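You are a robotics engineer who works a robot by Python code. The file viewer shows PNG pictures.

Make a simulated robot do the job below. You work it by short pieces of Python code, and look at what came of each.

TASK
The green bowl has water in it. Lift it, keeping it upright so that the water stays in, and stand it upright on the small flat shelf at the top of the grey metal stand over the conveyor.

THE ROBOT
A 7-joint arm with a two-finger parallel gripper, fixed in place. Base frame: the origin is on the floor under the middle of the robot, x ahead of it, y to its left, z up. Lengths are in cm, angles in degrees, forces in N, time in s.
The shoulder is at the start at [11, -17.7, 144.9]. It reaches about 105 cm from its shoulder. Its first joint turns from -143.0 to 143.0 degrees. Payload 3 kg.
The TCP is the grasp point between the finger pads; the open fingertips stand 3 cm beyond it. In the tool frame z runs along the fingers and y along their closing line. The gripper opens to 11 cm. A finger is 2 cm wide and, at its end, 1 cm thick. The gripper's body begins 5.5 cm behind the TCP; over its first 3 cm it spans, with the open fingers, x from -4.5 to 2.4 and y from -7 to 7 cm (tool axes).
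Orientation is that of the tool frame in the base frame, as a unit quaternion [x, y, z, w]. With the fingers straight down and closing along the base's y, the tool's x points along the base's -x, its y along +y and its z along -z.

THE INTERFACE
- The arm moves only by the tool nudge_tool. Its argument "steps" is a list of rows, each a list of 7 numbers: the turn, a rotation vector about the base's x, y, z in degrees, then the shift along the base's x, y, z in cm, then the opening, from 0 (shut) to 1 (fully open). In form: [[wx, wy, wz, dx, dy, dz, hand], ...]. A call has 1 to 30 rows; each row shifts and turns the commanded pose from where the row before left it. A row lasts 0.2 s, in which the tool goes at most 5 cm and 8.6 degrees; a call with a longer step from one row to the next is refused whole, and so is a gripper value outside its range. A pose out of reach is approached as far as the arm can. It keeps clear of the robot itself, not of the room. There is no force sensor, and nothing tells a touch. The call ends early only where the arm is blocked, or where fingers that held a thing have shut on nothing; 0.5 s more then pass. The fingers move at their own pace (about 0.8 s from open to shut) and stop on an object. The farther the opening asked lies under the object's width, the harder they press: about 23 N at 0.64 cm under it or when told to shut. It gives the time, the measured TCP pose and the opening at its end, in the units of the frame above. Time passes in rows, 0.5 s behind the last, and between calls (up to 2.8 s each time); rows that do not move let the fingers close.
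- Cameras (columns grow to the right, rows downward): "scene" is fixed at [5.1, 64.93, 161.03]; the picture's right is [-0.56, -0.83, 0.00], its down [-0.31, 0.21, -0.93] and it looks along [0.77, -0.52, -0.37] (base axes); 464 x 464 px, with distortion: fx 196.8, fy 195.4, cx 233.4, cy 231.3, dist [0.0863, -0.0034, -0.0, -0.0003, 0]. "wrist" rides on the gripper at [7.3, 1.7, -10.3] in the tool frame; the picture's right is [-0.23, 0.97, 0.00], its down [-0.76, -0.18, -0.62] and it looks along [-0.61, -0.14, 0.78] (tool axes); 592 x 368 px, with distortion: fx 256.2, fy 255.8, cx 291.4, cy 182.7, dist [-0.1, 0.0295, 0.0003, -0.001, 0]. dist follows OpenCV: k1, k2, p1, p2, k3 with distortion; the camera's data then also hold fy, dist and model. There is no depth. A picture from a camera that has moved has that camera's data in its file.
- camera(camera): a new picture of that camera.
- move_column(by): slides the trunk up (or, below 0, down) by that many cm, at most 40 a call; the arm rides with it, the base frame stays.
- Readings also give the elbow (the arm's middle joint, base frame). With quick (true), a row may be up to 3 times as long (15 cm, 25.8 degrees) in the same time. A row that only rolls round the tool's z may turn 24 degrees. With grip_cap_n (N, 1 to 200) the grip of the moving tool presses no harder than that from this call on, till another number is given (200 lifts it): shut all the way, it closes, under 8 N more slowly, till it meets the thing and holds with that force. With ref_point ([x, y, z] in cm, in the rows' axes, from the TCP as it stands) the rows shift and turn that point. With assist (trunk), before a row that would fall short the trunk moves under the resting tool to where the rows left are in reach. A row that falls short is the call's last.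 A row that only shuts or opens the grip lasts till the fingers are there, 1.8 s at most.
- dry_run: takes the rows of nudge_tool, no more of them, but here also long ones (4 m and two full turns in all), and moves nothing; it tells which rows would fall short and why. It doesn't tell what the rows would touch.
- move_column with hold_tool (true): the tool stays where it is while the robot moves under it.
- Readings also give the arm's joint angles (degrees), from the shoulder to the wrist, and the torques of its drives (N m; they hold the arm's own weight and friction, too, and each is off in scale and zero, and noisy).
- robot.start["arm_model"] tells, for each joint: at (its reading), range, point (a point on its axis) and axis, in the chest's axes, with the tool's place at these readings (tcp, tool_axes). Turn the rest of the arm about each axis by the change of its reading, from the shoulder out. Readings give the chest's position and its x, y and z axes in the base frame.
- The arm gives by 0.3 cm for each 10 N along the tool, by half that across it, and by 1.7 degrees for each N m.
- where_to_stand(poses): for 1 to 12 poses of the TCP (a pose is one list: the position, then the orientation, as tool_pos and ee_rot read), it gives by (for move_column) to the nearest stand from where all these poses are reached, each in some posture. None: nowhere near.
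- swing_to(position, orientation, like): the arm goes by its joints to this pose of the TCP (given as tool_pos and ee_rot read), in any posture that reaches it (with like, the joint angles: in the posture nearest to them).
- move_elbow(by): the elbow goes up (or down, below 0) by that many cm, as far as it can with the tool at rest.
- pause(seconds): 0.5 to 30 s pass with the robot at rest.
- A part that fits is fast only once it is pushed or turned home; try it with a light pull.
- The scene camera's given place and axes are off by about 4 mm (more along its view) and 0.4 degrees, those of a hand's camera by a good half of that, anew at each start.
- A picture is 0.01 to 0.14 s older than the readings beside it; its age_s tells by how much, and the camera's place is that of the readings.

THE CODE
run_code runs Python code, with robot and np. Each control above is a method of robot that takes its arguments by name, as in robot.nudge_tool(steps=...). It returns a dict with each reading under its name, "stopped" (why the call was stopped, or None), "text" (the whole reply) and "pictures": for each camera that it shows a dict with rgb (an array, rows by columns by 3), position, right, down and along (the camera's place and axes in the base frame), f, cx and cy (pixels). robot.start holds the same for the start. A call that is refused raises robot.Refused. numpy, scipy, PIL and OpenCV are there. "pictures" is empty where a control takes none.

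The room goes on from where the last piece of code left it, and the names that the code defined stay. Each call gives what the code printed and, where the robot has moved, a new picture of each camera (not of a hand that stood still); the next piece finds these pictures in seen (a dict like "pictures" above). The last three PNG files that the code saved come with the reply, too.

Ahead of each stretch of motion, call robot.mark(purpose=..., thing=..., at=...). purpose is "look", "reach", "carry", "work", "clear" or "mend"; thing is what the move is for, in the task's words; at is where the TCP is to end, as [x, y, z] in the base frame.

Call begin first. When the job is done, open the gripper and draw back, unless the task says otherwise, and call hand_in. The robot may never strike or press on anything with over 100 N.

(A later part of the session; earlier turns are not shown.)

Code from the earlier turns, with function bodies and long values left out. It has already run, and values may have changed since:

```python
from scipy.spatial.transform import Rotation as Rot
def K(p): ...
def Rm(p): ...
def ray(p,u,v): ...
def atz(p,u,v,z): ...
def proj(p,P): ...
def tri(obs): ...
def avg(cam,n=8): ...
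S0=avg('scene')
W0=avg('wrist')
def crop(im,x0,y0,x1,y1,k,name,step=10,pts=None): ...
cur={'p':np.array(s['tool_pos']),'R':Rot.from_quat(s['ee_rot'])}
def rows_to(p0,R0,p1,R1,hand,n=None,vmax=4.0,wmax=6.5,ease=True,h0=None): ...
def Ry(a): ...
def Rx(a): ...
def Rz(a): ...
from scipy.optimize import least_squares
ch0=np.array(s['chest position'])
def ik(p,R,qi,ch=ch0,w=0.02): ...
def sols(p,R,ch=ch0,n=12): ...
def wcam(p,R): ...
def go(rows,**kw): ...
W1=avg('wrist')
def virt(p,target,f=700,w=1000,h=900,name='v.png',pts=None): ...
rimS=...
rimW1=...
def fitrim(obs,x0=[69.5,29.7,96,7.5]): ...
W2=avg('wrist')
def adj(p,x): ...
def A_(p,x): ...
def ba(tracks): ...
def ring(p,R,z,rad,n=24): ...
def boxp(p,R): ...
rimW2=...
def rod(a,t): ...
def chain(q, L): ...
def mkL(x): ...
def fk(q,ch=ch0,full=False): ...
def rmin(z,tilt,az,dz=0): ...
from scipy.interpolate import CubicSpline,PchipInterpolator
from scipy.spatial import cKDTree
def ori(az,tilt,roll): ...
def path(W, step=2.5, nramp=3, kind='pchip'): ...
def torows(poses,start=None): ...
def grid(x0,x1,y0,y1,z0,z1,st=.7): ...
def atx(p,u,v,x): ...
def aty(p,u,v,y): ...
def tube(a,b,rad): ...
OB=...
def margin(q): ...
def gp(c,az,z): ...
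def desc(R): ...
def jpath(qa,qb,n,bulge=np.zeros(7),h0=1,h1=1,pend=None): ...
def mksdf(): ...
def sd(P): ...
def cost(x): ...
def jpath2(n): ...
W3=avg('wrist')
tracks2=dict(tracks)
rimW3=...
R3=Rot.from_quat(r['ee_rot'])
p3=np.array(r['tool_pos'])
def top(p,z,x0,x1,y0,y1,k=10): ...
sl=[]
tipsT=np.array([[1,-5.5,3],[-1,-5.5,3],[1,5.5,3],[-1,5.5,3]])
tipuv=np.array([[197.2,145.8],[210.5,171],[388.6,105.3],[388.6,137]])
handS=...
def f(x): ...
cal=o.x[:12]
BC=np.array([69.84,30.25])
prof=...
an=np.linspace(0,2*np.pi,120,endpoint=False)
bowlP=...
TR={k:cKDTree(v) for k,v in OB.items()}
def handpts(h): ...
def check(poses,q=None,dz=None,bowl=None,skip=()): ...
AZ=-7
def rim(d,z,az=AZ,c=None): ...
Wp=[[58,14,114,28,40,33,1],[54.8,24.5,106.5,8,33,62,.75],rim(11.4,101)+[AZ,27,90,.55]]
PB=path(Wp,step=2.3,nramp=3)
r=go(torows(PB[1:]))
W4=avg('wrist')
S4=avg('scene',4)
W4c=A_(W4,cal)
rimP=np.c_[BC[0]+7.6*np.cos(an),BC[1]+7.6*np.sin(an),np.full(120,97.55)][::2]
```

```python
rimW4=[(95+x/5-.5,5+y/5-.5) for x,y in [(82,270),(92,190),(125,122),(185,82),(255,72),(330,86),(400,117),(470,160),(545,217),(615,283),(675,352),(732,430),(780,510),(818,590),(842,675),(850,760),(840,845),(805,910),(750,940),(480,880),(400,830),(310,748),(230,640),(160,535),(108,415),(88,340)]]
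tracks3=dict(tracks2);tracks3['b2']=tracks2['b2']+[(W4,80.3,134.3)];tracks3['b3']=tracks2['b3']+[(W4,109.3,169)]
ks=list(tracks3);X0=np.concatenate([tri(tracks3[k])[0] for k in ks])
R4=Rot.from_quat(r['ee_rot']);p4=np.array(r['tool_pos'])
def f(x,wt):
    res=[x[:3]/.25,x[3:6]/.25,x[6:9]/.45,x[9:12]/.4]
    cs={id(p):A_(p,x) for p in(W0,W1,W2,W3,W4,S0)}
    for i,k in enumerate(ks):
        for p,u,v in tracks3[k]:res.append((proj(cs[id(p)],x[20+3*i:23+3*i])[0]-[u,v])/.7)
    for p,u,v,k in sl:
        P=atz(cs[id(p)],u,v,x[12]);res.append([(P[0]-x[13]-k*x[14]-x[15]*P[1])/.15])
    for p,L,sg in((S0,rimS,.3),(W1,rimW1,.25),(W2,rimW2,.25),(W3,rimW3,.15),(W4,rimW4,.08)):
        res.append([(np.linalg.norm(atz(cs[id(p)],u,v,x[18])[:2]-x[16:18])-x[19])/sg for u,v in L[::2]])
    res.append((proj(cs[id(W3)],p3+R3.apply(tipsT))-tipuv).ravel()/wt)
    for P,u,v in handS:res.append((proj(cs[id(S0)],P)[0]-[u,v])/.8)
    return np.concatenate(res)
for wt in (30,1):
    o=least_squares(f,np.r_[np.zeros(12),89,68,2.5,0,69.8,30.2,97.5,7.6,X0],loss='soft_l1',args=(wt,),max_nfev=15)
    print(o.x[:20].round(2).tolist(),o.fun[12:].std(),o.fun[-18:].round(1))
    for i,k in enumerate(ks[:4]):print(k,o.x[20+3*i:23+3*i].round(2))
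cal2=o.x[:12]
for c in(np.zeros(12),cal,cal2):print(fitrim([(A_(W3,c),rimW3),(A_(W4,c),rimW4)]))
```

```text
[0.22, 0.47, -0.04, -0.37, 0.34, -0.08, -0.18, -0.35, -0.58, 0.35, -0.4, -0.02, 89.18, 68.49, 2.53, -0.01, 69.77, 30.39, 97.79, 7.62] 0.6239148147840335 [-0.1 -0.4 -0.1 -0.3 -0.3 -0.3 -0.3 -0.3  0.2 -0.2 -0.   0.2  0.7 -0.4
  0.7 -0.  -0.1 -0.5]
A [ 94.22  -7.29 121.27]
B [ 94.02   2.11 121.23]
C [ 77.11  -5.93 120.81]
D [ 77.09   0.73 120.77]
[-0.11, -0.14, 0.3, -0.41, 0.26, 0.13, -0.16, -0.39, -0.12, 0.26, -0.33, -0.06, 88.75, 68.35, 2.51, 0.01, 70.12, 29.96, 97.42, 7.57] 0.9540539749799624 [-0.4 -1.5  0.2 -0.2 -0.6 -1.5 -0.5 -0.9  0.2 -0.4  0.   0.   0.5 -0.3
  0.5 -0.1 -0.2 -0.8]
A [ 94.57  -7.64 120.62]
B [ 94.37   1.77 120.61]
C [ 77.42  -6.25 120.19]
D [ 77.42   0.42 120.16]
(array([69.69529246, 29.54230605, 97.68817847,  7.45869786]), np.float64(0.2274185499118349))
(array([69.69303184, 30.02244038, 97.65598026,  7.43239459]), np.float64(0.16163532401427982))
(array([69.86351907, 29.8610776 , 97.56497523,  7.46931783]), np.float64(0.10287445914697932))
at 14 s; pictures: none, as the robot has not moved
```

```python
def fitc(p,L,rad=7.57,x0=(69.9,30,97.5),tilt=True):
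    D=np.array([ray(p,u,v) for u,v in L]);o=np.array(p['position'])
    def f(x):
        n=np.array([np.radians(x[3]),np.radians(x[4]),1.]) if tilt else np.array([0,0,1.])
        P=o+D*(((x[:3]-o)@n)/(D@n))[:,None];return np.linalg.norm(P-x[:3],axis=1)-rad
    r_=least_squares(f,np.r_[x0,0,0]);return r_.x.round(2),r_.fun.std().round(3)
for c in(np.zeros(12),cal,cal2):print(fitc(A_(W4,c),rimW4),fitc(A_(W4,c),rimW4,tilt=False))
print(proj(A_(W4,cal2),p4+R4.apply([[1,-3.07,3],[-1,-3.07,3],[1,3.07,3]])))
```

```text
(array([69.78, 29.72, 97.79,  0.76,  0.22]), np.float64(0.067)) (array([69.96, 29.74, 97.64,  0.  ,  0.  ]), np.float64(0.088))
(array([70.03, 29.99, 97.46,  1.21, -0.7 ]), np.float64(0.067)) (array([70.25, 30.08, 97.26,  0.  ,  0.  ]), np.float64(0.113))
(array([69.99, 29.9 , 97.55,  0.89, -0.18]), np.float64(0.067)) (array([70.18, 29.95, 97.39,  0.  ,  0.  ]), np.float64(0.091))
[[237.59373811 136.54714905]
 [248.97258709 164.39916129]
 [344.98263232 113.47059374]]
at 14 s; pictures: none, as the robot has not moved
```

```python
BC=np.array([70.05,29.9])
Wp=[list(cur['p'])+[AZ,27,90,.55],rim(9.2,98.8)+[AZ,20,90,.46],rim(7.27,96.05)+[AZ,13,90,.25]]
PC=path(Wp,step=1.2,nramp=3);check(PC);d=robot.dry_run(steps=torows(PC[1:]));print(d['text'])
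if d['text'].startswith('every'):
    robot.mark(purpose='reach',thing='green bowl',at=[round(float(v),1) for v in PC[-1][0]])
    r=go(torows(PC[1:]))
    W5=avg('wrist');S5=avg('scene',4)
    crop(W5['rgb'],80,0,380,250,4,'a.png',10)
    crop(S5['rgb'],185,235,285,335,10,'b.png',10)
```

```text
[58.5, 31.6, 101.0] [-28  20 -21  13 -47 -34 -34] e0.0 {'small': 3.8, 'bowl': 2.2}
[58.7, 31.6, 100.8] [-28  20 -21  12 -46 -34 -34] e0.0 {'small': 3.6, 'bowl': 1.9}
[59.2, 31.4, 100.5] [-26  21 -22  12 -44 -34 -33] e0.0 {'small': 3.1, 'bowl': 1.6}
[59.8, 31.3, 100.0] [-23  21 -22  10 -40 -33 -31] e0.0 {'small': 2.8, 'bowl': 1.2}
[60.6, 31.1, 99.2] [-18  23 -24   7 -34 -32 -27] e0.0 {'small': 2.7, 'bowl': 1.3}
[61.3, 31.0, 98.4] [-16  26 -23   4 -26 -30 -23] e0.0 {'small': 3.3, 'table': 5.4, 'bowl': 1.4}
[61.9, 30.9, 97.5] [-19  27 -20   2 -21 -29 -24] e0.0 {'small': 3.0, 'table': 4.7, 'bowl': 1.4}
[62.4, 30.8, 96.8] [-23  27 -17   2 -18 -28 -26] e0.0 {'small': 2.5, 'table': 4.1, 'bowl': 1.3}
[62.7, 30.8, 96.3] [-26  27 -15   2 -16 -28 -28] e0.0 {'small': 1.9, 'ctrl': 5.9, 'table': 3.8, 'bowl': 1.0}
[62.8, 30.8, 96.0] [-28  27 -13   2 -15 -28 -29] e0.0 {'small': 1.7, 'ctrl': 5.8, 'table': 3.5, 'bowl': 0.9}
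every row is in reach
t: 16.9
tool_pos: [62.69, 31.02, 96.22]
ee_rot: [-0.656, 0.746, -0.083, 0.077]
grip_width: 2.68
joint angles: [-28.0, 26.7, -13.2, 2.9, -15.5, -28.7, -28.7]
joint torques: [0.12, 23.54, -1.05, 4.61, -0.35, 0.07, 0.02]
elbow: [43.83, 14.3, 122.78]
joints allow a turn about the tool's z of: [210.0, -140.0]
trunk travel left (down, up): [-75.6, 13.4]
chest position: [0.29, 0.0, 136.72]
chest axes: [[1.0, 0.0, -0.0019], [0.0, 1.0, -0.0002], [0.0019, 0.0002, 1.0]]
cmd [62.83 30.79 96.05] err [-0.14  0.23  0.17] [ 0.34 -0.04 -0.31]
std 3.13860324044901
std 0.6056157959880416
at 17 s; pictures: scene, wrist, a.png, b.png
```

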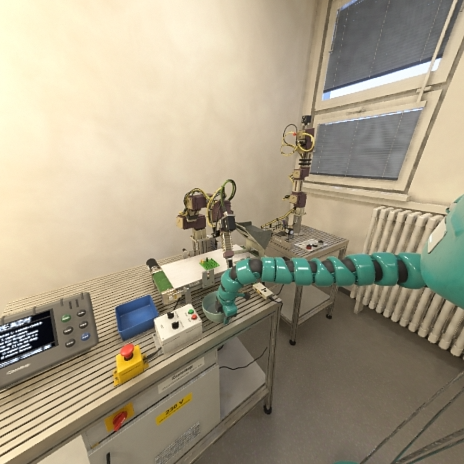

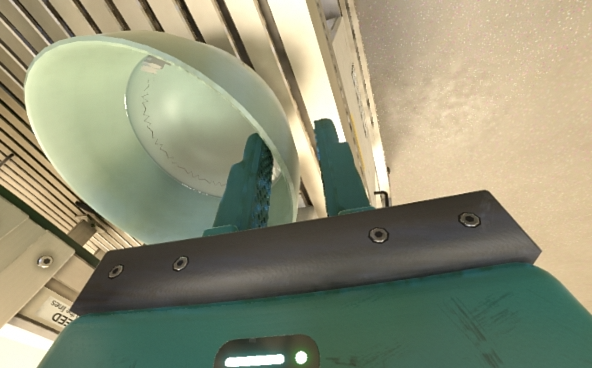

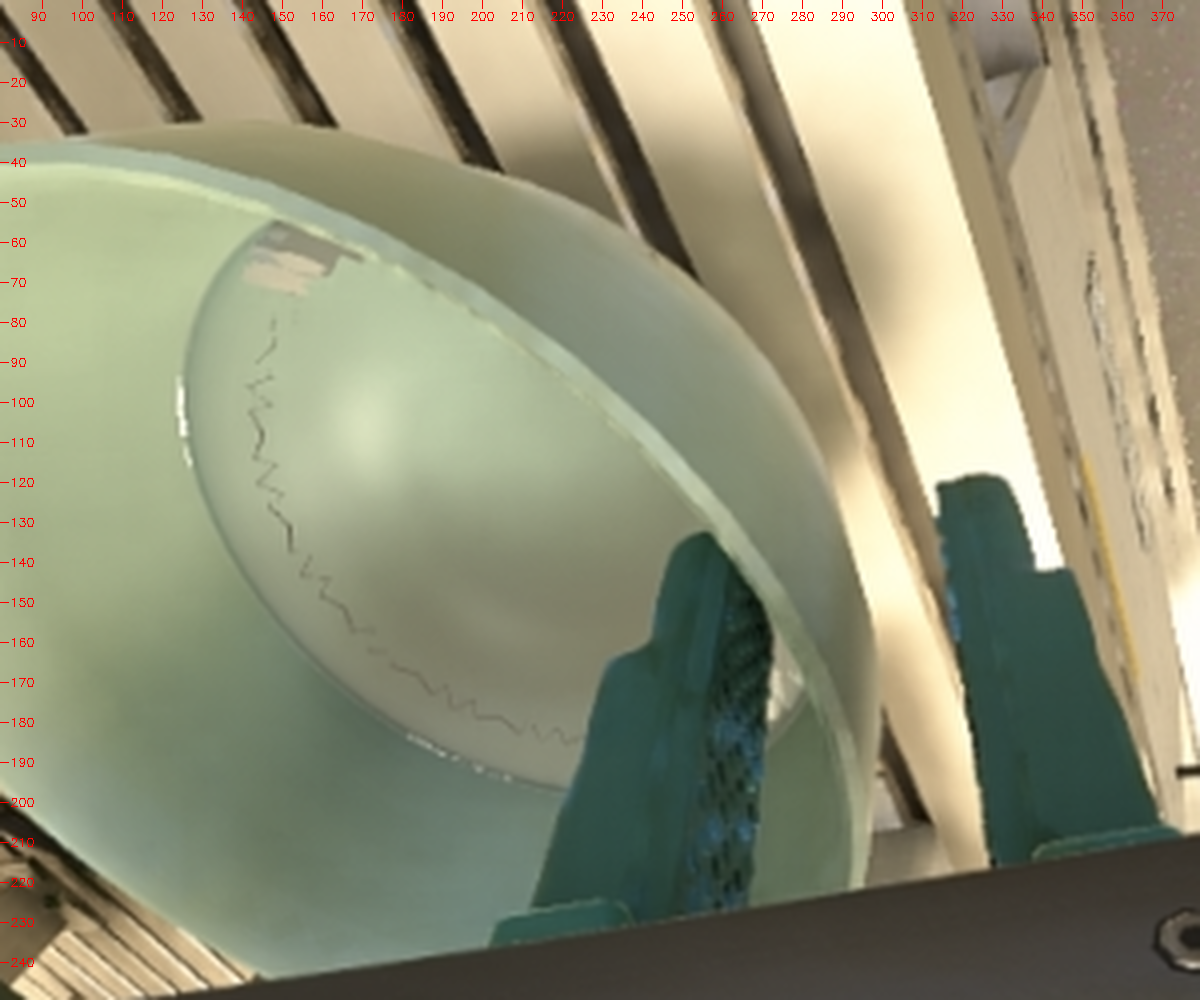

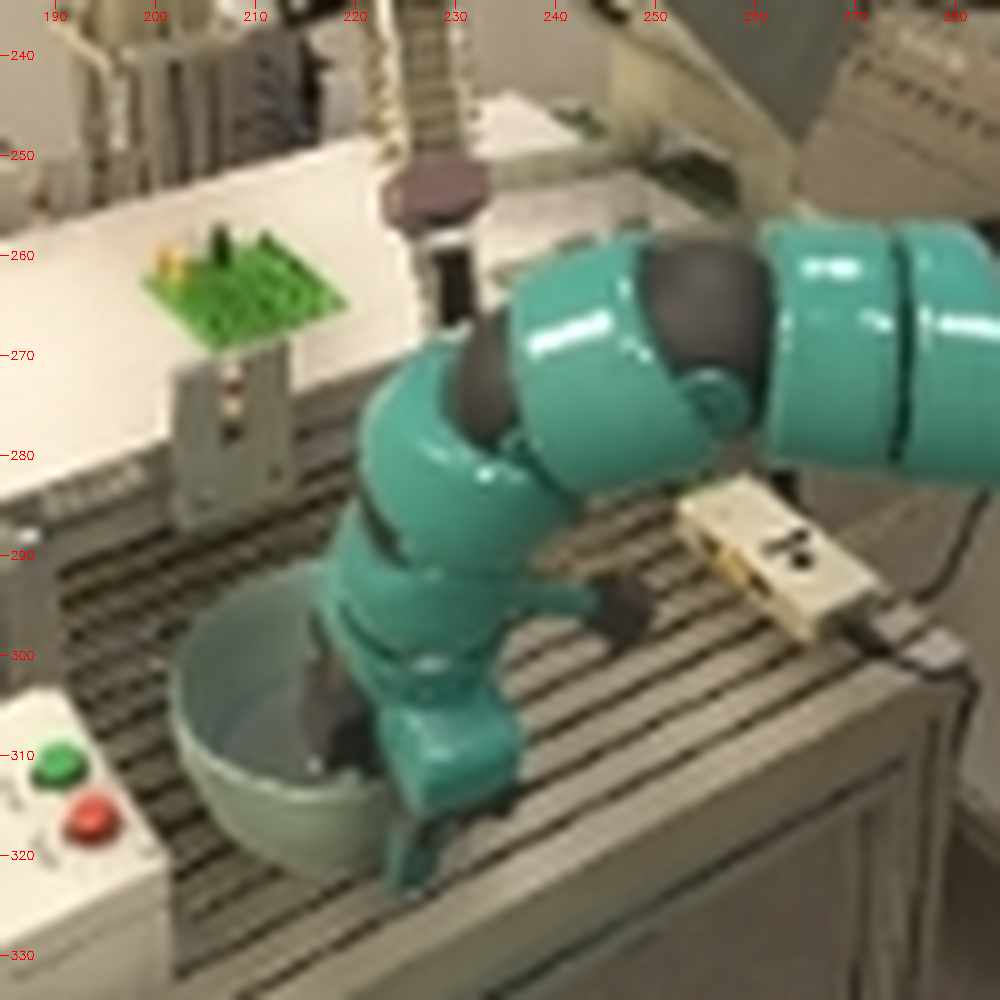

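```python
r5=r
robot.mark(purpose='reach',thing='green bowl',at=[round(float(v),1) for v in cur['p']])
r=go([[0,0,0,0,0,0,0.]])
W6=avg('wrist');r6=r
crop(W5['rgb'],10,15,330,255,3,'a.png',10)
crop(W6['rgb'],10,15,330,255,3,'b.png',10)
```

```text
t: 17.4
tool_pos: [62.71, 30.88, 96.16]
ee_rot: [-0.656, 0.747, -0.082, 0.077]
grip_width: 0.49
joint angles: [-27.9, 26.7, -13.3, 3.0, -15.6, -28.8, -28.7]
joint torques: [-0.21, 19.92, -2.35, 2.55, -0.16, -0.26, 0.0]
elbow: [43.64, 14.34, 122.63]
joints allow a turn about the tool's z of: [210.0, -140.0]
trunk travel left (down, up): [-75.6, 13.4]
chest position: [0.29, -0.01, 136.72]
chest axes: [[1.0, -0.0001, -0.0018], [0.0001, 1.0, -0.0001], [0.0018, 0.0001, 1.0]]
cmd [62.83 30.79 96.05] err [-0.12  0.09  0.11] [ 0.44  0.04 -0.37]
std 7.282615294544546
at 18 s; pictures: scene, wrist, a.png, b.png
```

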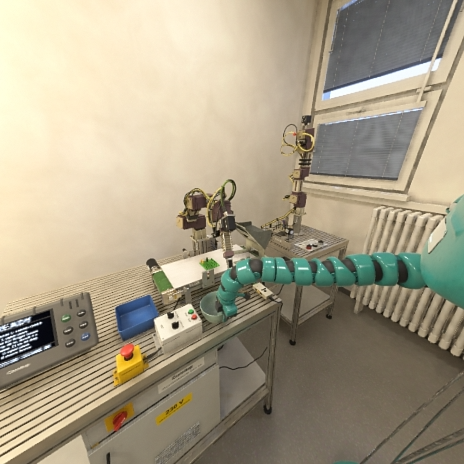

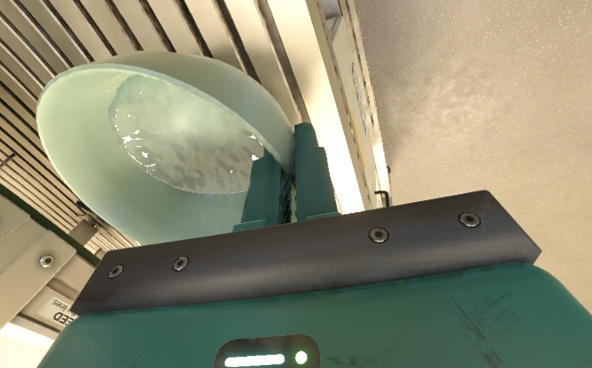

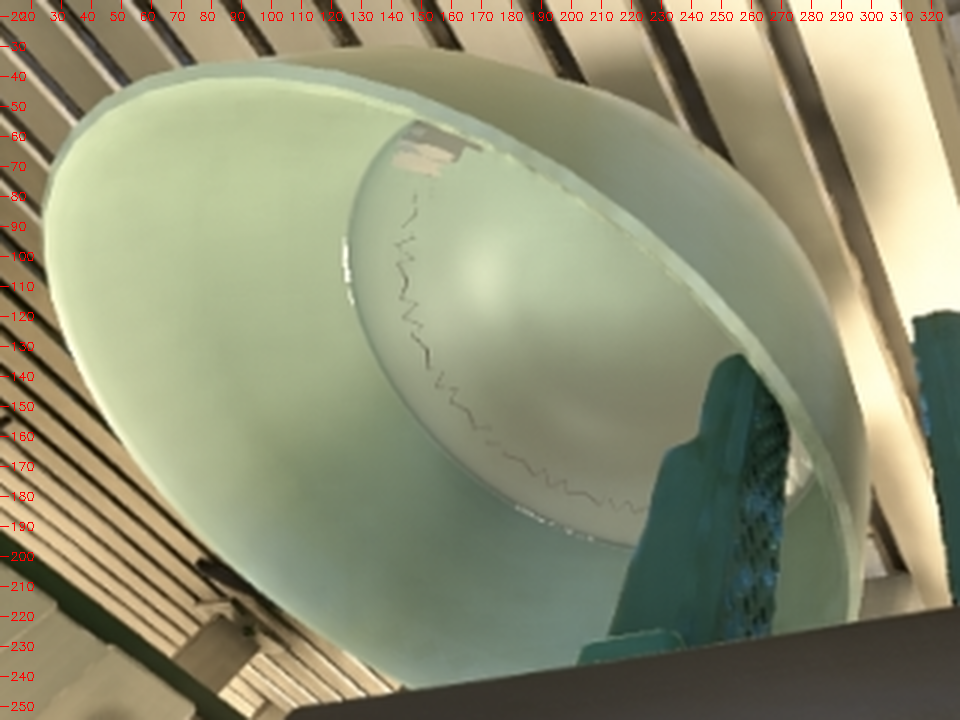

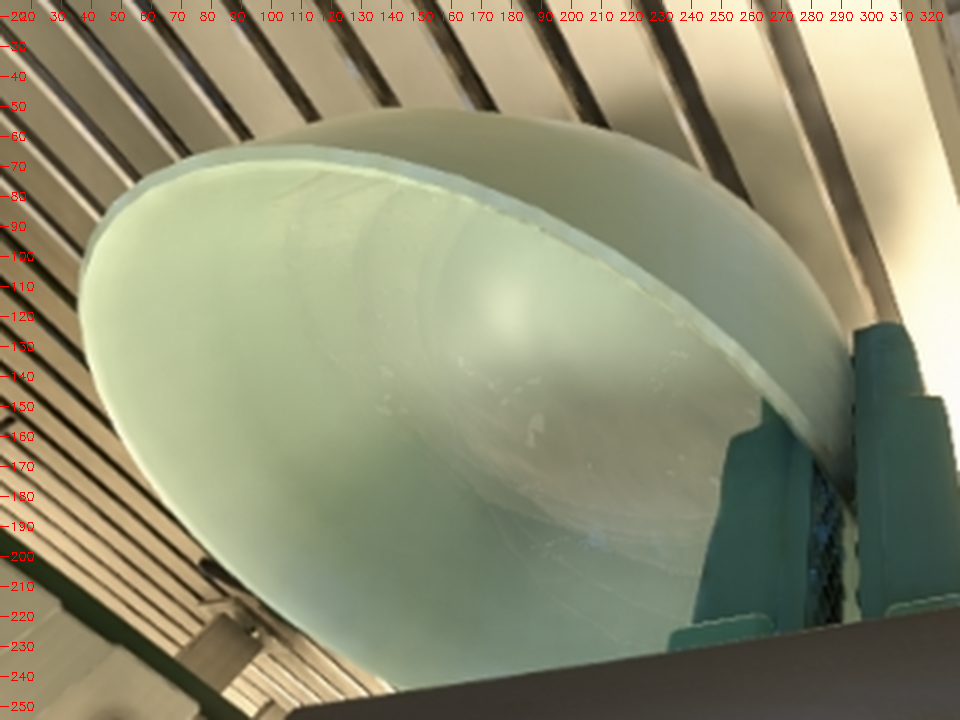

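```python
c3=lambda L:[(10+x/3-.5,15+y/3-.5) for x,y in L]
rimW5=c3([(46,240),(55,172),(90,118),(150,84),(240,69),(330,80),(420,108),(510,152),(600,210),(680,278),(750,355),(805,435),(840,505),(855,570),(400,682),(300,620),(220,548),(140,458),(85,370),(55,295)])
rimW6=c3([(81,310),(92,250),(130,198),(200,162),(290,152),(380,164),(470,195),(560,240),(650,298),(730,360),(800,432),(395,685),(300,630),(220,560),(150,480),(100,395)])
print(fitc(A_(W5,cal2),rimW5),fitc(A_(W6,cal2),rimW6))
W7=avg('wrist',1);crop(W7['rgb'],10,15,330,255,3,'a.png',10,rimW6)
S7=avg('scene',1);crop(S7['rgb'],185,235,285,335,10,'b.png',10)
```

```text
(array([69.87, 29.87, 97.57,  1.32, -0.65]), np.float64(0.029)) (array([70.13, 30.8 , 97.36, -0.84,  1.79]), np.float64(0.052))
std 0.0
std 0.0
at 22 s; pictures: a.png, b.png
```

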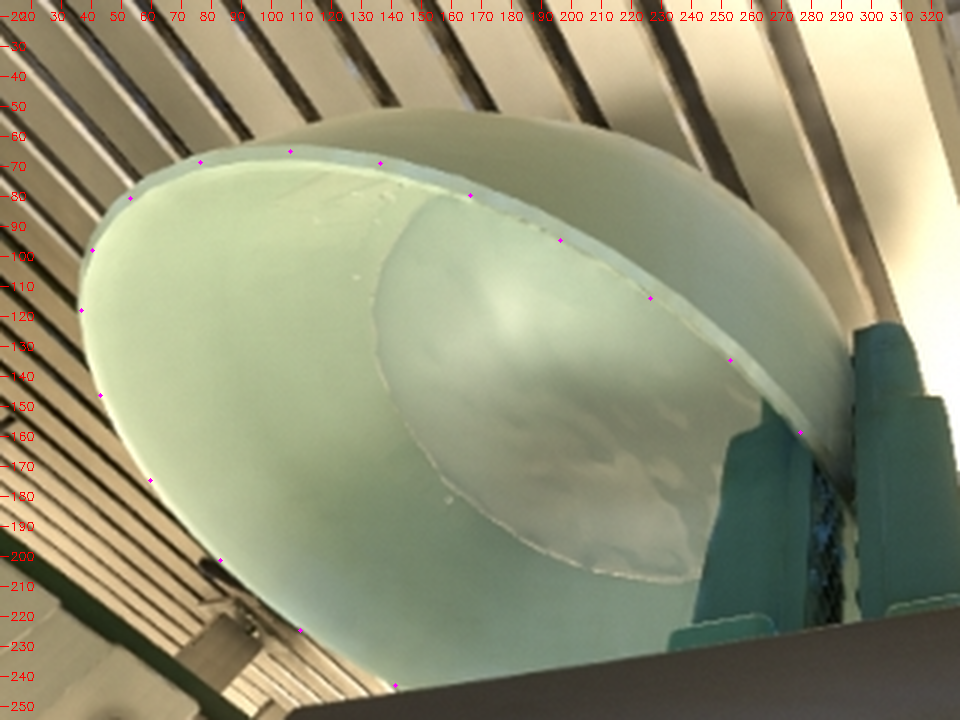

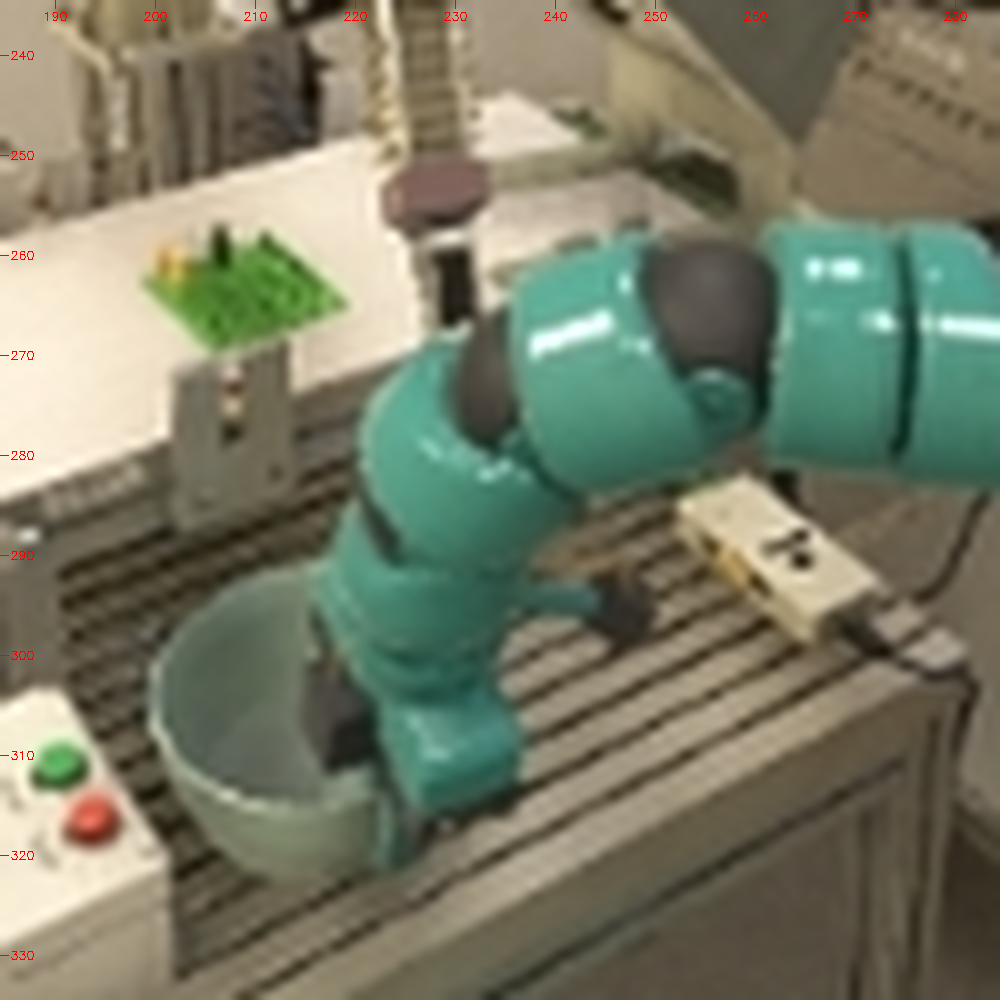

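```python
R6=Rot.from_quat(r6['ee_rot']);p6=np.array(r6['tool_pos'])
bowlT=R6.inv().apply(bowlP[::4]+[70.2-69.84,30.8-30.25,0]-p6)
W1p=[list(cur['p'])+[AZ,13,90,0],[62.2,30.9,97.3,AZ,13,90,0],[58.5,30.3,99.5,AZ,13,90,0]]
PD=path(W1p,step=.9,nramp=3);q=check(PD,bowl=bowlT,skip=('bowl',))
W2p=[W1p[-1],[55.5,22,100.5,-7,13,90,0],[57,5,101,-10,13,90,0],[62,-11,101.5,-15,13,90,0],[72,-19,104,-10,13,90,0],[78.5,-20,112,-3,13,90,0],[79,-20,120,0,13,90,0]]
PE=path(W2p,step=3.3,nramp=4,kind='cubic');check(PE,q=q,bowl=bowlT,skip=('bowl',))
print(len(PE),robot.dry_run(steps=torows(PD[3::3]+PE[2::2]+[PE[-1]]))['text'])
```

```text
[62.8, 30.8, 96.0] [-27  27 -13   2 -15 -28 -28] e0.0 {'small': 1.7, 'conv': 1.0, 'ctrl': 1.6, 'table': 0.1}
[62.8, 30.8, 96.3] [-27  27 -14   2 -15 -28 -28] e0.0 {'small': 1.8, 'conv': 1.1, 'ctrl': 1.6, 'table': 0.2}
[62.6, 30.9, 96.6] [-26  28 -14   2 -15 -28 -28] e0.0 {'small': 1.9, 'conv': 1.3, 'ctrl': 1.5, 'table': 0.5}
[62.3, 30.9, 97.2] [-24  28 -16   2 -15 -28 -27] e0.0 {'small': 2.2, 'conv': 1.5, 'ctrl': 1.5, 'table': 1.0}
[61.8, 30.9, 97.7] [-22  28 -18   2 -16 -29 -26] e0.0 {'small': 2.2, 'conv': 2.1, 'ctrl': 1.6, 'table': 1.6}
[61.2, 30.8, 98.2] [-19  28 -20   2 -16 -29 -25] e0.0 {'small': 2.6, 'conv': 2.6, 'ctrl': 1.7, 'table': 2.1}
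[60.6, 30.7, 98.7] [-16  28 -22   2 -17 -29 -24] e0.0 {'small': 2.9, 'conv': 3.3, 'ctrl': 1.9, 'table': 2.5}
[59.8, 30.6, 99.1] [-14  28 -24   2 -17 -30 -23] e0.0 {'small': 3.0, 'conv': 4.1, 'ctrl': 2.1, 'table': 2.9}
[59.2, 30.5, 99.3] [-12  27 -25   2 -18 -30 -22] e0.0 {'small': 2.9, 'conv': 4.7, 'ctrl': 2.3, 'table': 3.2}
[58.7, 30.4, 99.5] [-10  27 -27   3 -19 -30 -21] e0.0 {'small': 2.9, 'conv': 5.1, 'ctrl': 2.4, 'table': 3.3}
[58.5, 30.3, 99.5] [ -9  27 -27   3 -19 -30 -21] e0.0 {'small': 3.0, 'conv': 5.4, 'ctrl': 2.5, 'table': 3.3}
[58.5, 30.3, 99.5] [ -9  27 -27   3 -19 -30 -21] e0.0 {'small': 3.0, 'conv': 5.4, 'ctrl': 2.5, 'table': 3.3}
[58.2, 29.7, 99.6] [ -7  27 -29   3 -20 -31 -21] e0.0 {'small': 3.0, 'conv': 5.6, 'ctrl': 3.1, 'table': 3.4}
[57.7, 28.5, 99.7] [ -2  25 -32   5 -26 -32 -23] e0.0 {'small': 3.0, 'ctrl': 4.2, 'table': 3.6}
[57.0, 26.7, 100.0] [  2  22 -35   7 -36 -34 -27] e0.0 {'small': 3.3, 'table': 3.8}
[56.1, 24.3, 100.3] [-20  16 -27  17 -50 -39 -49] e0.0 {'small': 3.6, 'table': 4.1}
[55.4, 21.2, 100.6] [-19  15 -29  20 -60 -39 -57] e0.0 {'small': 5.3, 'table': 4.4}
[55.1, 18.1, 100.8] [-19  13 -31  22 -66 -39 -64] e0.0 {'box': 4.7, 'table': 4.6}
[55.3, 14.9, 100.9] [-20  12 -31  23 -71 -39 -70] e0.0 {'box': 2.2, 'table': 4.7}
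[55.7, 11.7, 100.9] [-19  12 -31  25 -74 -39 -76] e0.0 {'box': 0.3, 'table': 4.7}
[56.3, 8.4, 101.0] [-18  11 -32  26 -76 -39 -81] e0.0 {'box': 0.2, 'table': 4.8}
[57.0, 5.2, 101.0] [-16  11 -32  27 -77 -39 -86] e0.0 {'box': 0.1, 'table': 4.8}
[57.6, 1.9, 101.1] [-14  11 -32  28 -79 -39 -90] e0.0 {'stand': 5.3, 'box': 0.1, 'table': 4.9}
[58.2, -1.3, 101.1] [-11  11 -32  28 -79 -39 -94] e0.0 {'stand': 4.0, 'conv': 5.7, 'box': 0.1, 'table': 5.0}
[59.0, -4.5, 101.2] [ -8  11 -32  29 -80 -39 -97] e0.0 {'stand': 3.2, 'conv': 4.9, 'box': 0.7, 'table': 5.1}
[60.1, -7.5, 101.4] [ -3  11 -32  29 -79 -39 -99] e0.0 {'stand': 2.2, 'conv': 3.9, 'box': 3.0, 'table': 5.3}
[61.6, -10.3, 101.5] [   2   11  -32   28  -77  -39 -101] e0.0 {'stand': 1.8, 'conv': 3.0, 'box': 5.4}
[63.5, -12.9, 101.6] [   9   11  -33   27  -74  -39 -102] e0.0 {'stand': 1.4, 'conv': 2.5}
[65.9, -15.3, 101.9] [  16   12  -33   25  -69  -39 -101] e0.0 {'stand': 1.5, 'conv': 2.3}
[68.5, -17.2, 102.5] [ 23  13 -33  23 -63 -39 -99] e0.0 {'stand': 2.5, 'conv': 2.9}
[71.2, -18.7, 103.5] [ 29  15 -32  20 -55 -39 -96] e0.0 {'stand': 3.5, 'conv': 3.6}
[73.8, -19.5, 105.3] [ 35  17 -32  17 -45 -39 -92] e0.0 {'stand': 4.1, 'conv': 4.2}
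[76.1, -19.9, 107.7] [ 36  20 -29  15 -33 -39 -87] e0.0 {'stand': 4.2, 'conv': 4.5}
[77.9, -20.0, 110.4] [ 44  25 -31  10 -18 -37 -79] e0.0 {'stand': 4.0, 'conv': 5.1}
[78.9, -20.0, 113.5] [ 45  29 -30   8  -6 -35 -76] e0.0 {'stand': 3.7}
[79.1, -20.0, 116.1] [ 44  31 -28   7  -1 -36 -77] e0.0 {'stand': 3.6}
[79.1, -20.0, 118.0] [ 44  32 -27   7   1 -36 -77] e0.0 {'stand': 3.5}
[79.0, -20.0, 119.3] [ 43  32 -27   7   3 -37 -77] e0.0 {'stand': 3.5}
[79.0, -20.0, 120.0] [ 43  33 -27   7   4 -37 -77] e0.0 {'stand': 3.5}
28 every row is in reach
at 23 s; pictures: scene, wrist
```

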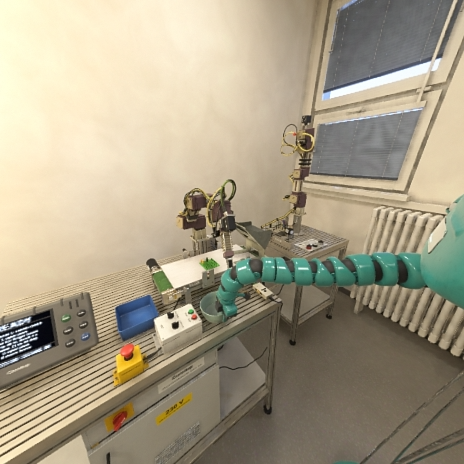

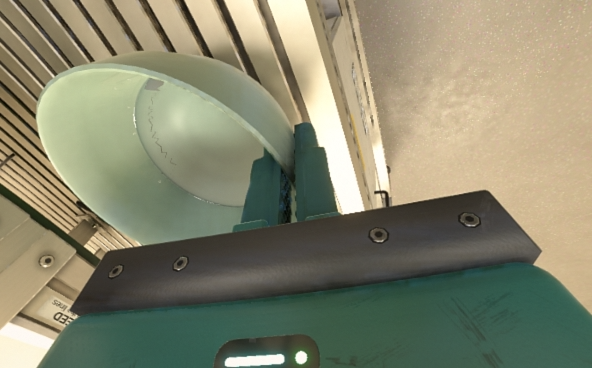

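```python
W1p=[list(cur['p'])+[AZ,13,90,0],[62.2,30.8,97.3,AZ,13,90,0],[58,29.8,99.8,AZ,13,90,0]]
PD=path(W1p,step=.9,nramp=3)
d=robot.dry_run(steps=torows(PD[1:]));print(d['text'])
if d['text'].startswith('every'):
    robot.mark(purpose='carry',thing='green bowl',at=[78.5,-3,128])
    r=go(torows(PD[1:]));r8=r
    W8=avg('wrist',4);crop(W8['rgb'],10,15,330,255,3,'a.png',10,rimW6)
    S8=avg('scene',2);crop(S8['rgb'],185,245,285,345,10,'b.png',10)
```

```text
every row is in reach
t: 26.0
tool_pos: [57.69, 29.93, 99.99]
ee_rot: [-0.658, 0.745, -0.081, 0.073]
grip_width: 0.49
joint angles: [-8.8, 25.2, -28.3, 5.5, -24.3, -32.8, -23.4]
joint torques: [-0.06, 25.5, -3.36, 9.74, -0.64, 1.06, 0.06]
elbow: [41.13, 11.51, 123.28]
joints allow a turn about the tool's z of: [210.0, -150.0]
trunk travel left (down, up): [-75.6, 13.4]
chest position: [0.15, 0.07, 136.37]
chest axes: [[1.0, -0.0001, -0.002], [0.0001, 1.0, -0.0003], [0.002, 0.0003, 1.0]]
cmd [58.  29.8 99.8] err [-0.31  0.13  0.19] [ 0.18  0.46 -0.08]
std 5.639033105717993
std 0.40109275911613157
at 26 s; pictures: scene, wrist, a.png, b.png
```

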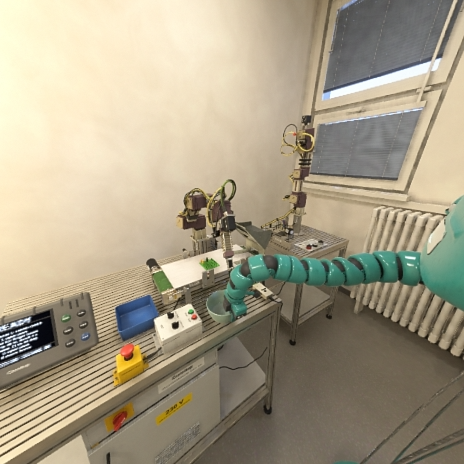

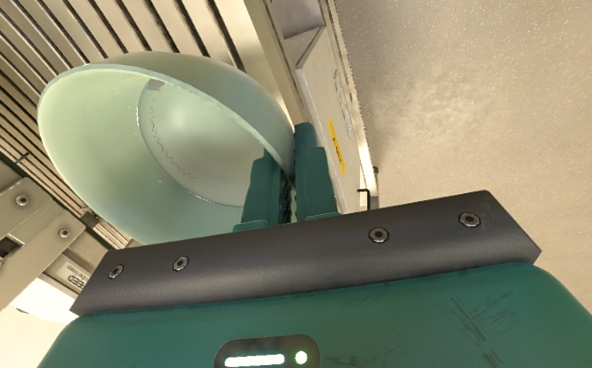

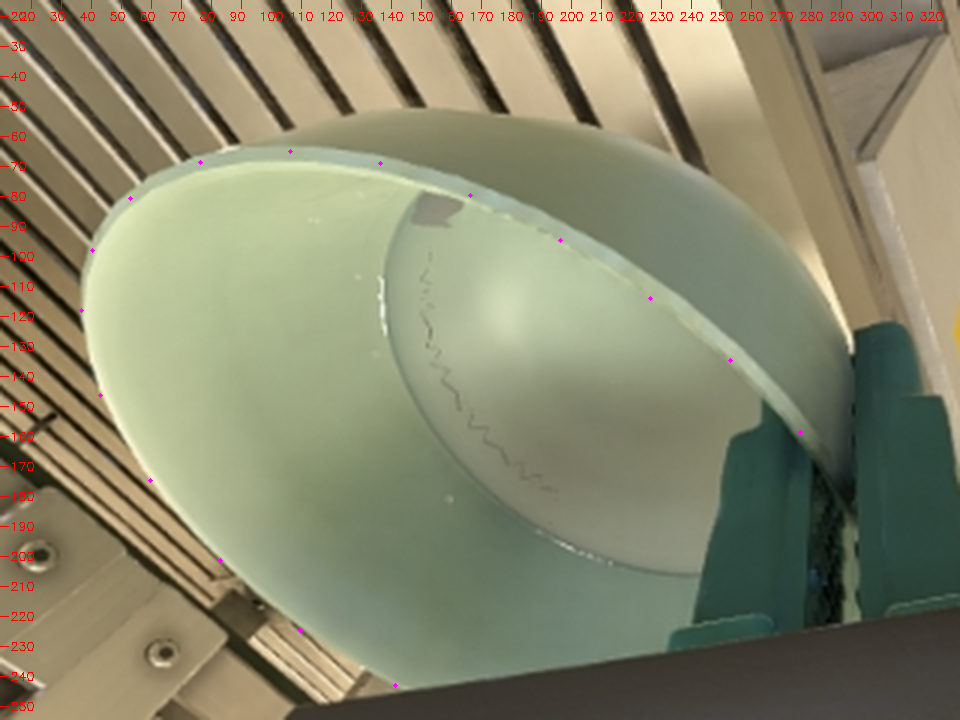

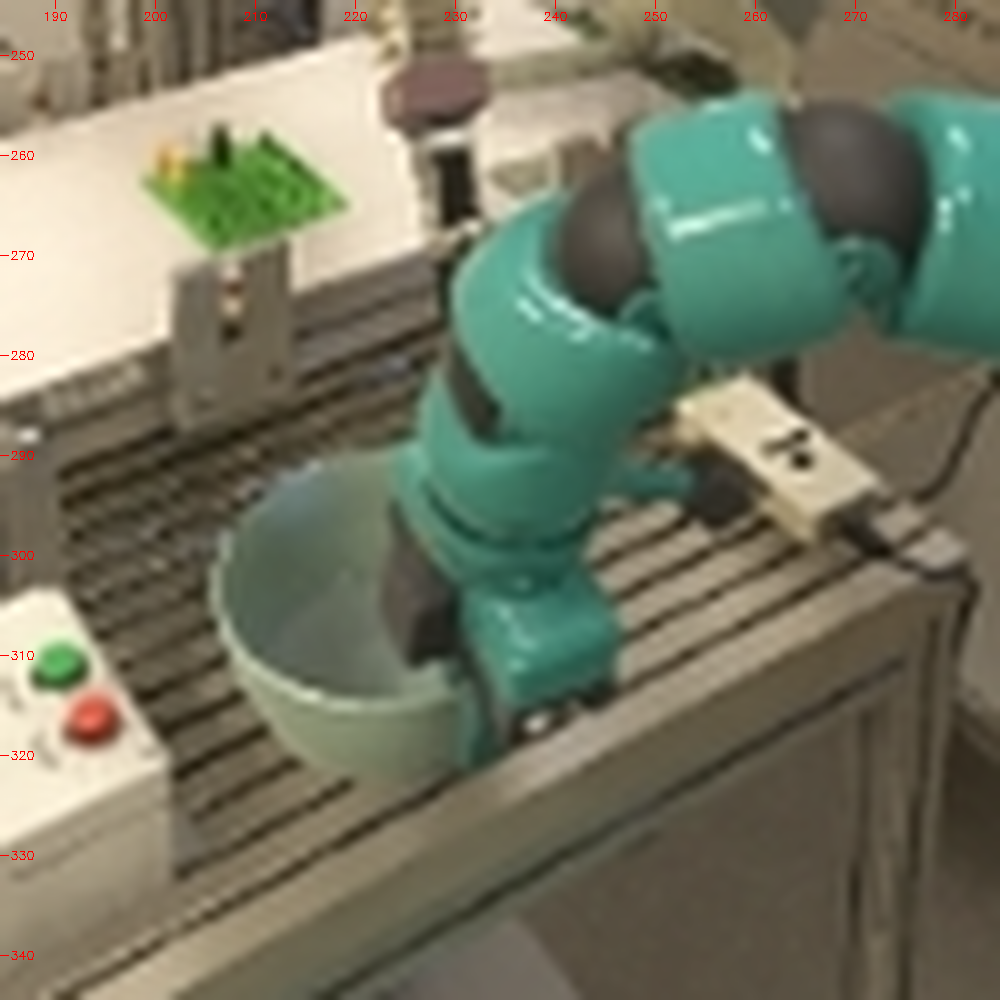

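```python
wl5=c3([(410,127),(380,157),(357,200),(348,260),(358,325),(390,395),(440,453),(500,500),(560,529),(625,546)])
wl8=c3([(418,197),(398,230),(386,275),(387,330),(405,390),(445,455),(500,510),(560,545),(630,569),(690,574)])
rimW8=c3([(84,310),(95,250),(132,199),(201,163),(290,153),(380,165),(470,196),(560,241),(650,299),(730,361),(800,432),(399,685),(303,629),(223,559),(153,479),(103,395)])
def state(W,rimp,wl):
    c=A_(W,cal2);a,e=fitc(c,rimp,x0=np.r_[cur['p'][:2]+[7,0],cur['p'][2]+1.3] if W is not W5 else (69.9,30,97.5));b,e2=fitc(c,wl,5.97,a[:3]-[0,0,5.3],False)
    d=a[:3]-b[:3];print(a,e,b[:3],e2,'axis tilt',np.degrees(d[:2]/d[2]).round(1),'freeboard',d[2].round(2));return a
a5=state(W5,rimW5,wl5);a8=state(W8,rimW8,wl8)
print(a8[:3]-r8['tool_pos'])
Wp=[W1p[-1],[55,24,100.5,-7,13,90,0],[53.5,15.5,101,-7,13,90,0]]
PE=path(Wp,step=2,nramp=4,kind='cubic');q=check(PE,bowl=bowlT,skip=('bowl',))
W3p=[[53.5,15.5,113,-7,13,90,0],[55,1,113,-9,13,90,0],[60,-13,113.3,-10,13,90,0],[71,-20.5,116,-8,13,90,0],[78.3,-21,124,-4,13,90,0],[79,-16,131.5,0,13,90,0],[78.7,-9,133,0,13,90,0]]
PF=path(W3p,step=3,nramp=4,kind='cubic');check(PF,q=q,dz=12,bowl=bowlT,skip=('bowl',))
low=[(a-[0,0,12],b,h) for a,b,h in PF]
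print(len(PF),robot.dry_run(steps=torows(PE[1:]+low[2::2]))['text'])
```

```text
[69.87 29.87 97.57  1.32 -0.65] 0.029 [70.63 30.06 91.74] 0.058 axis tilt [-7.5 -1.9] freeboard 5.83
[ 65.19  29.76 101.04  -0.12   2.05] 0.05 [65.43 30.06 95.41] 0.071 axis tilt [-2.4 -3.1] freeboard 5.63
[ 7.5  -0.17  1.05]
[58.0, 29.8, 99.8] [ -7  27 -29   4 -21 -31 -21] e0.0 {'small': 2.9, 'conv': 5.8, 'ctrl': 3.0, 'table': 3.6}
[57.8, 29.5, 99.8] [ -5  26 -30   4 -22 -32 -22] e0.0 {'small': 3.0, 'ctrl': 3.3, 'table': 3.7}
[57.4, 28.8, 99.9] [ -5  24 -31   6 -29 -34 -25] e0.0 {'small': 3.1, 'ctrl': 4.0, 'table': 3.8}
[56.8, 27.8, 100.1] [-10  20 -30  11 -40 -36 -34] e0.0 {'small': 3.4, 'ctrl': 5.0, 'table': 3.9}
[56.1, 26.5, 100.2] [-20  18 -26  16 -45 -38 -44] e0.0 {'small': 3.6, 'table': 4.1}
[55.3, 24.8, 100.4] [-21  16 -27  18 -51 -39 -49] e0.0 {'small': 4.1, 'table': 4.2}
[54.7, 23.0, 100.6] [-19  15 -29  19 -58 -39 -53] e0.0 {'small': 5.0, 'table': 4.4}
[54.2, 21.2, 100.7] [-19  14 -31  20 -64 -39 -58] e0.0 {'table': 4.5}
[53.9, 19.3, 100.8] [-20  13 -32  22 -68 -39 -63] e0.0 {'box': 5.8, 'table': 4.6}
[53.7, 17.8, 100.9] [-21  13 -32  23 -71 -39 -66] e0.0 {'box': 4.6, 'table': 4.7}
[53.6, 16.7, 100.9] [-21  13 -32  23 -73 -39 -69] e0.0 {'box': 3.7, 'table': 4.8}
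[53.5, 15.9, 101.0] [-22  12 -32  24 -74 -39 -71] e0.0 {'box': 3.1, 'table': 4.8}
[53.5, 15.5, 101.0] [-22  12 -32  24 -75 -39 -72] e0.0 {'box': 2.8, 'table': 4.8}
[53.5, 15.5, 113.0] [-22  12 -32  24 -74 -39 -71] e0.0 {'small': 3.0}
[53.5, 14.9, 113.0] [-22  12 -32  24 -75 -39 -72] e0.0 {'small': 3.5}
[53.6, 13.8, 113.0] [-23  12 -32  25 -76 -39 -74] e0.0 {'small': 4.3}
[53.8, 12.0, 113.0] [-23  12 -32  26 -77 -39 -77] e0.0 {'small': 5.3}
[54.0, 9.7, 113.0] [-23  11 -32  27 -79 -39 -82] e0.0 {}
[54.2, 6.8, 113.0] [-22  11 -32  28 -81 -39 -87] e0.0 {}
[54.6, 3.9, 113.0] [-21  11 -32  29 -82 -39 -92] e0.0 {}
[55.0, 1.0, 113.0] [-20  10 -32  30 -83 -39 -96] e0.0 {}
[55.5, -2.0, 113.0] [ -17   10  -32   31  -84  -39 -101] e0.0 {}
[56.2, -4.9, 113.1] [ -14   10  -32   31  -84  -39 -105] e0.0 {'stand': 5.7}
[57.1, -7.7, 113.1] [ -10   10  -32   31  -84  -39 -108] e0.0 {'stand': 4.8}
[58.3, -10.4, 113.2] [  -5   10  -33   31  -82  -39 -111] e0.0 {'stand': 3.9}
[59.9, -12.8, 113.3] [   1   11  -33   30  -80  -39 -112] e0.0 {'stand': 3.4}
[61.8, -15.0, 113.4] [   8   11  -33   28  -77  -39 -112] e0.0 {'stand': 3.0}
[64.1, -16.9, 113.7] [  15   11  -34   26  -73  -39 -111] e0.0 {'stand': 3.1}
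[66.5, -18.5, 114.3] [  22   12  -34   24  -68  -39 -108] e0.0 {'stand': 3.6}
[69.1, -19.8, 115.1] [  29   14  -34   22  -62  -39 -104] e0.0 {'stand': 4.4}
[71.7, -20.7, 116.4] [ 35  16 -34  19 -54 -39 -98] e0.0 {'stand': 5.2}
[74.1, -21.3, 118.1] [ 39  18 -33  16 -43 -39 -92] e0.0 {'stand': 5.7}
[76.2, -21.6, 120.3] [ 39  21 -30  15 -31 -39 -87] e0.0 {'stand': 5.9}
[77.8, -21.3, 122.8] [ 46  26 -31  10 -17 -37 -79] e0.0 {'stand': 5.9}
[78.7, -20.5, 125.5] [ 46  29 -30   7  -6 -35 -75] e0.0 {'stand': 5.8}
[79.1, -19.1, 128.2] [ 43  31 -28   7  -1 -36 -75] e0.0 {'stand': 5.7}
[79.1, -17.3, 130.6] [ 40  32 -27   7   2 -37 -74] e0.0 {'stand': 5.6}
[78.9, -14.8, 132.1] [ 38  33 -27   7   3 -37 -73] e0.0 {'stand': 5.1}
[78.8, -12.6, 132.7] [ 35  33 -26   7   3 -37 -71] e0.0 {'stand': 4.7}
[78.8, -10.8, 132.9] [ 33  33 -26   7   3 -37 -69] e0.0 {'stand': 4.4}
[78.7, -9.6, 133.0] [ 31  33 -26   7   3 -37 -68] e0.0 {'stand': 4.3}
[78.7, -9.0, 133.0] [ 31  33 -25   7   3 -37 -68] e0.0 {'stand': 4.4}
29 every row is in reach
at 26 s; pictures: scene, wrist
```

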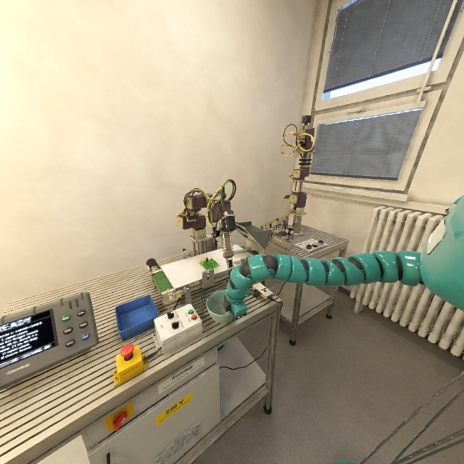

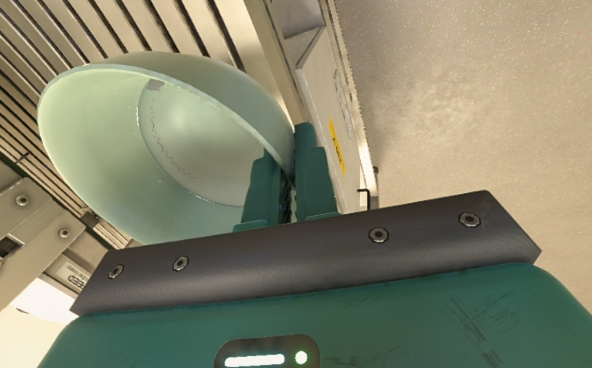

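```python
for W,a,wl_ in((W5,a5,wl5),(W8,a8,wl8)):
    c=A_(W,cal2)
    for dep in(5.0,5.3):
        x=least_squares(lambda x:[np.linalg.norm(atz(c,u,v,a[2]-dep)[:2]-x[:2])-5.97 for u,v in wl_],a[:2]);print(dep,(a[:2]-x.x).round(2),x.fun.std().round(3))
# use the same arc of the rim in both pictures
print(fitc(A_(W5,cal2),rimW5[:12]+rimW5[14:]))
sil5=c3([(300,56),(380,45),(460,52),(540,71),(620,95),(690,138),(750,192),(800,260),(838,345),(862,430)])
sil8=c3([(300,127),(370,113),(440,109),(520,114),(600,127),(670,153),(730,192),(785,245),(825,305),(848,355)])
def full(W,rimp,sil,x0,dr=None):
    c=A_(W,cal2);o=np.array(c['position']);D=np.array([ray(c,u,v) for u,v in rimp]);Ds=np.array([ray(c,u,v) for u,v in sil]);ts=np.linspace(8,26,300)
    pr=PchipInterpolator(97.55-prof[:,0],prof[:,1])
    def f(x):
        n=np.array([np.radians(x[3]),np.radians(x[4]),1.]);n/=np.linalg.norm(n)
        P=o+D*(((x[:3]-o)@n)/(D@n))[:,None];r1=np.linalg.norm(P-x[:3],axis=1)-7.52
        Q=o+Ds[:,None]*ts[None,:,None]-x[:3];h=-(Q@n);rad=np.sqrt((Q**2).sum(2)-h**2);g=np.where((h>0)&(h<8.5),rad-pr(np.clip(h,0,8.5)),9)
        return np.r_[r1,g.min(1)]
    r_=least_squares(f,x0);return r_.x.round(2),r_.fun.std().round(3)
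print(full(W5,rimW5,sil5,a5),full(W8,rimW8,sil8,a8))
```

```text
5.0 [0.46 0.07] 0.143
5.3 [ 0.02 -0.02] 0.103
5.0 [0.67 0.02] 0.125
5.3 [ 0.24 -0.13] 0.09
(array([69.93, 29.86, 97.53,  1.18, -0.74]), np.float64(0.029))
(array([70.01, 29.83, 97.44,  0.42, -0.67]), np.float64(0.055)) (array([ 64.98,  29.73, 101.18,   0.17,   2.23]), np.float64(0.056))
at 26 s; pictures: none, as the robot has not moved
```

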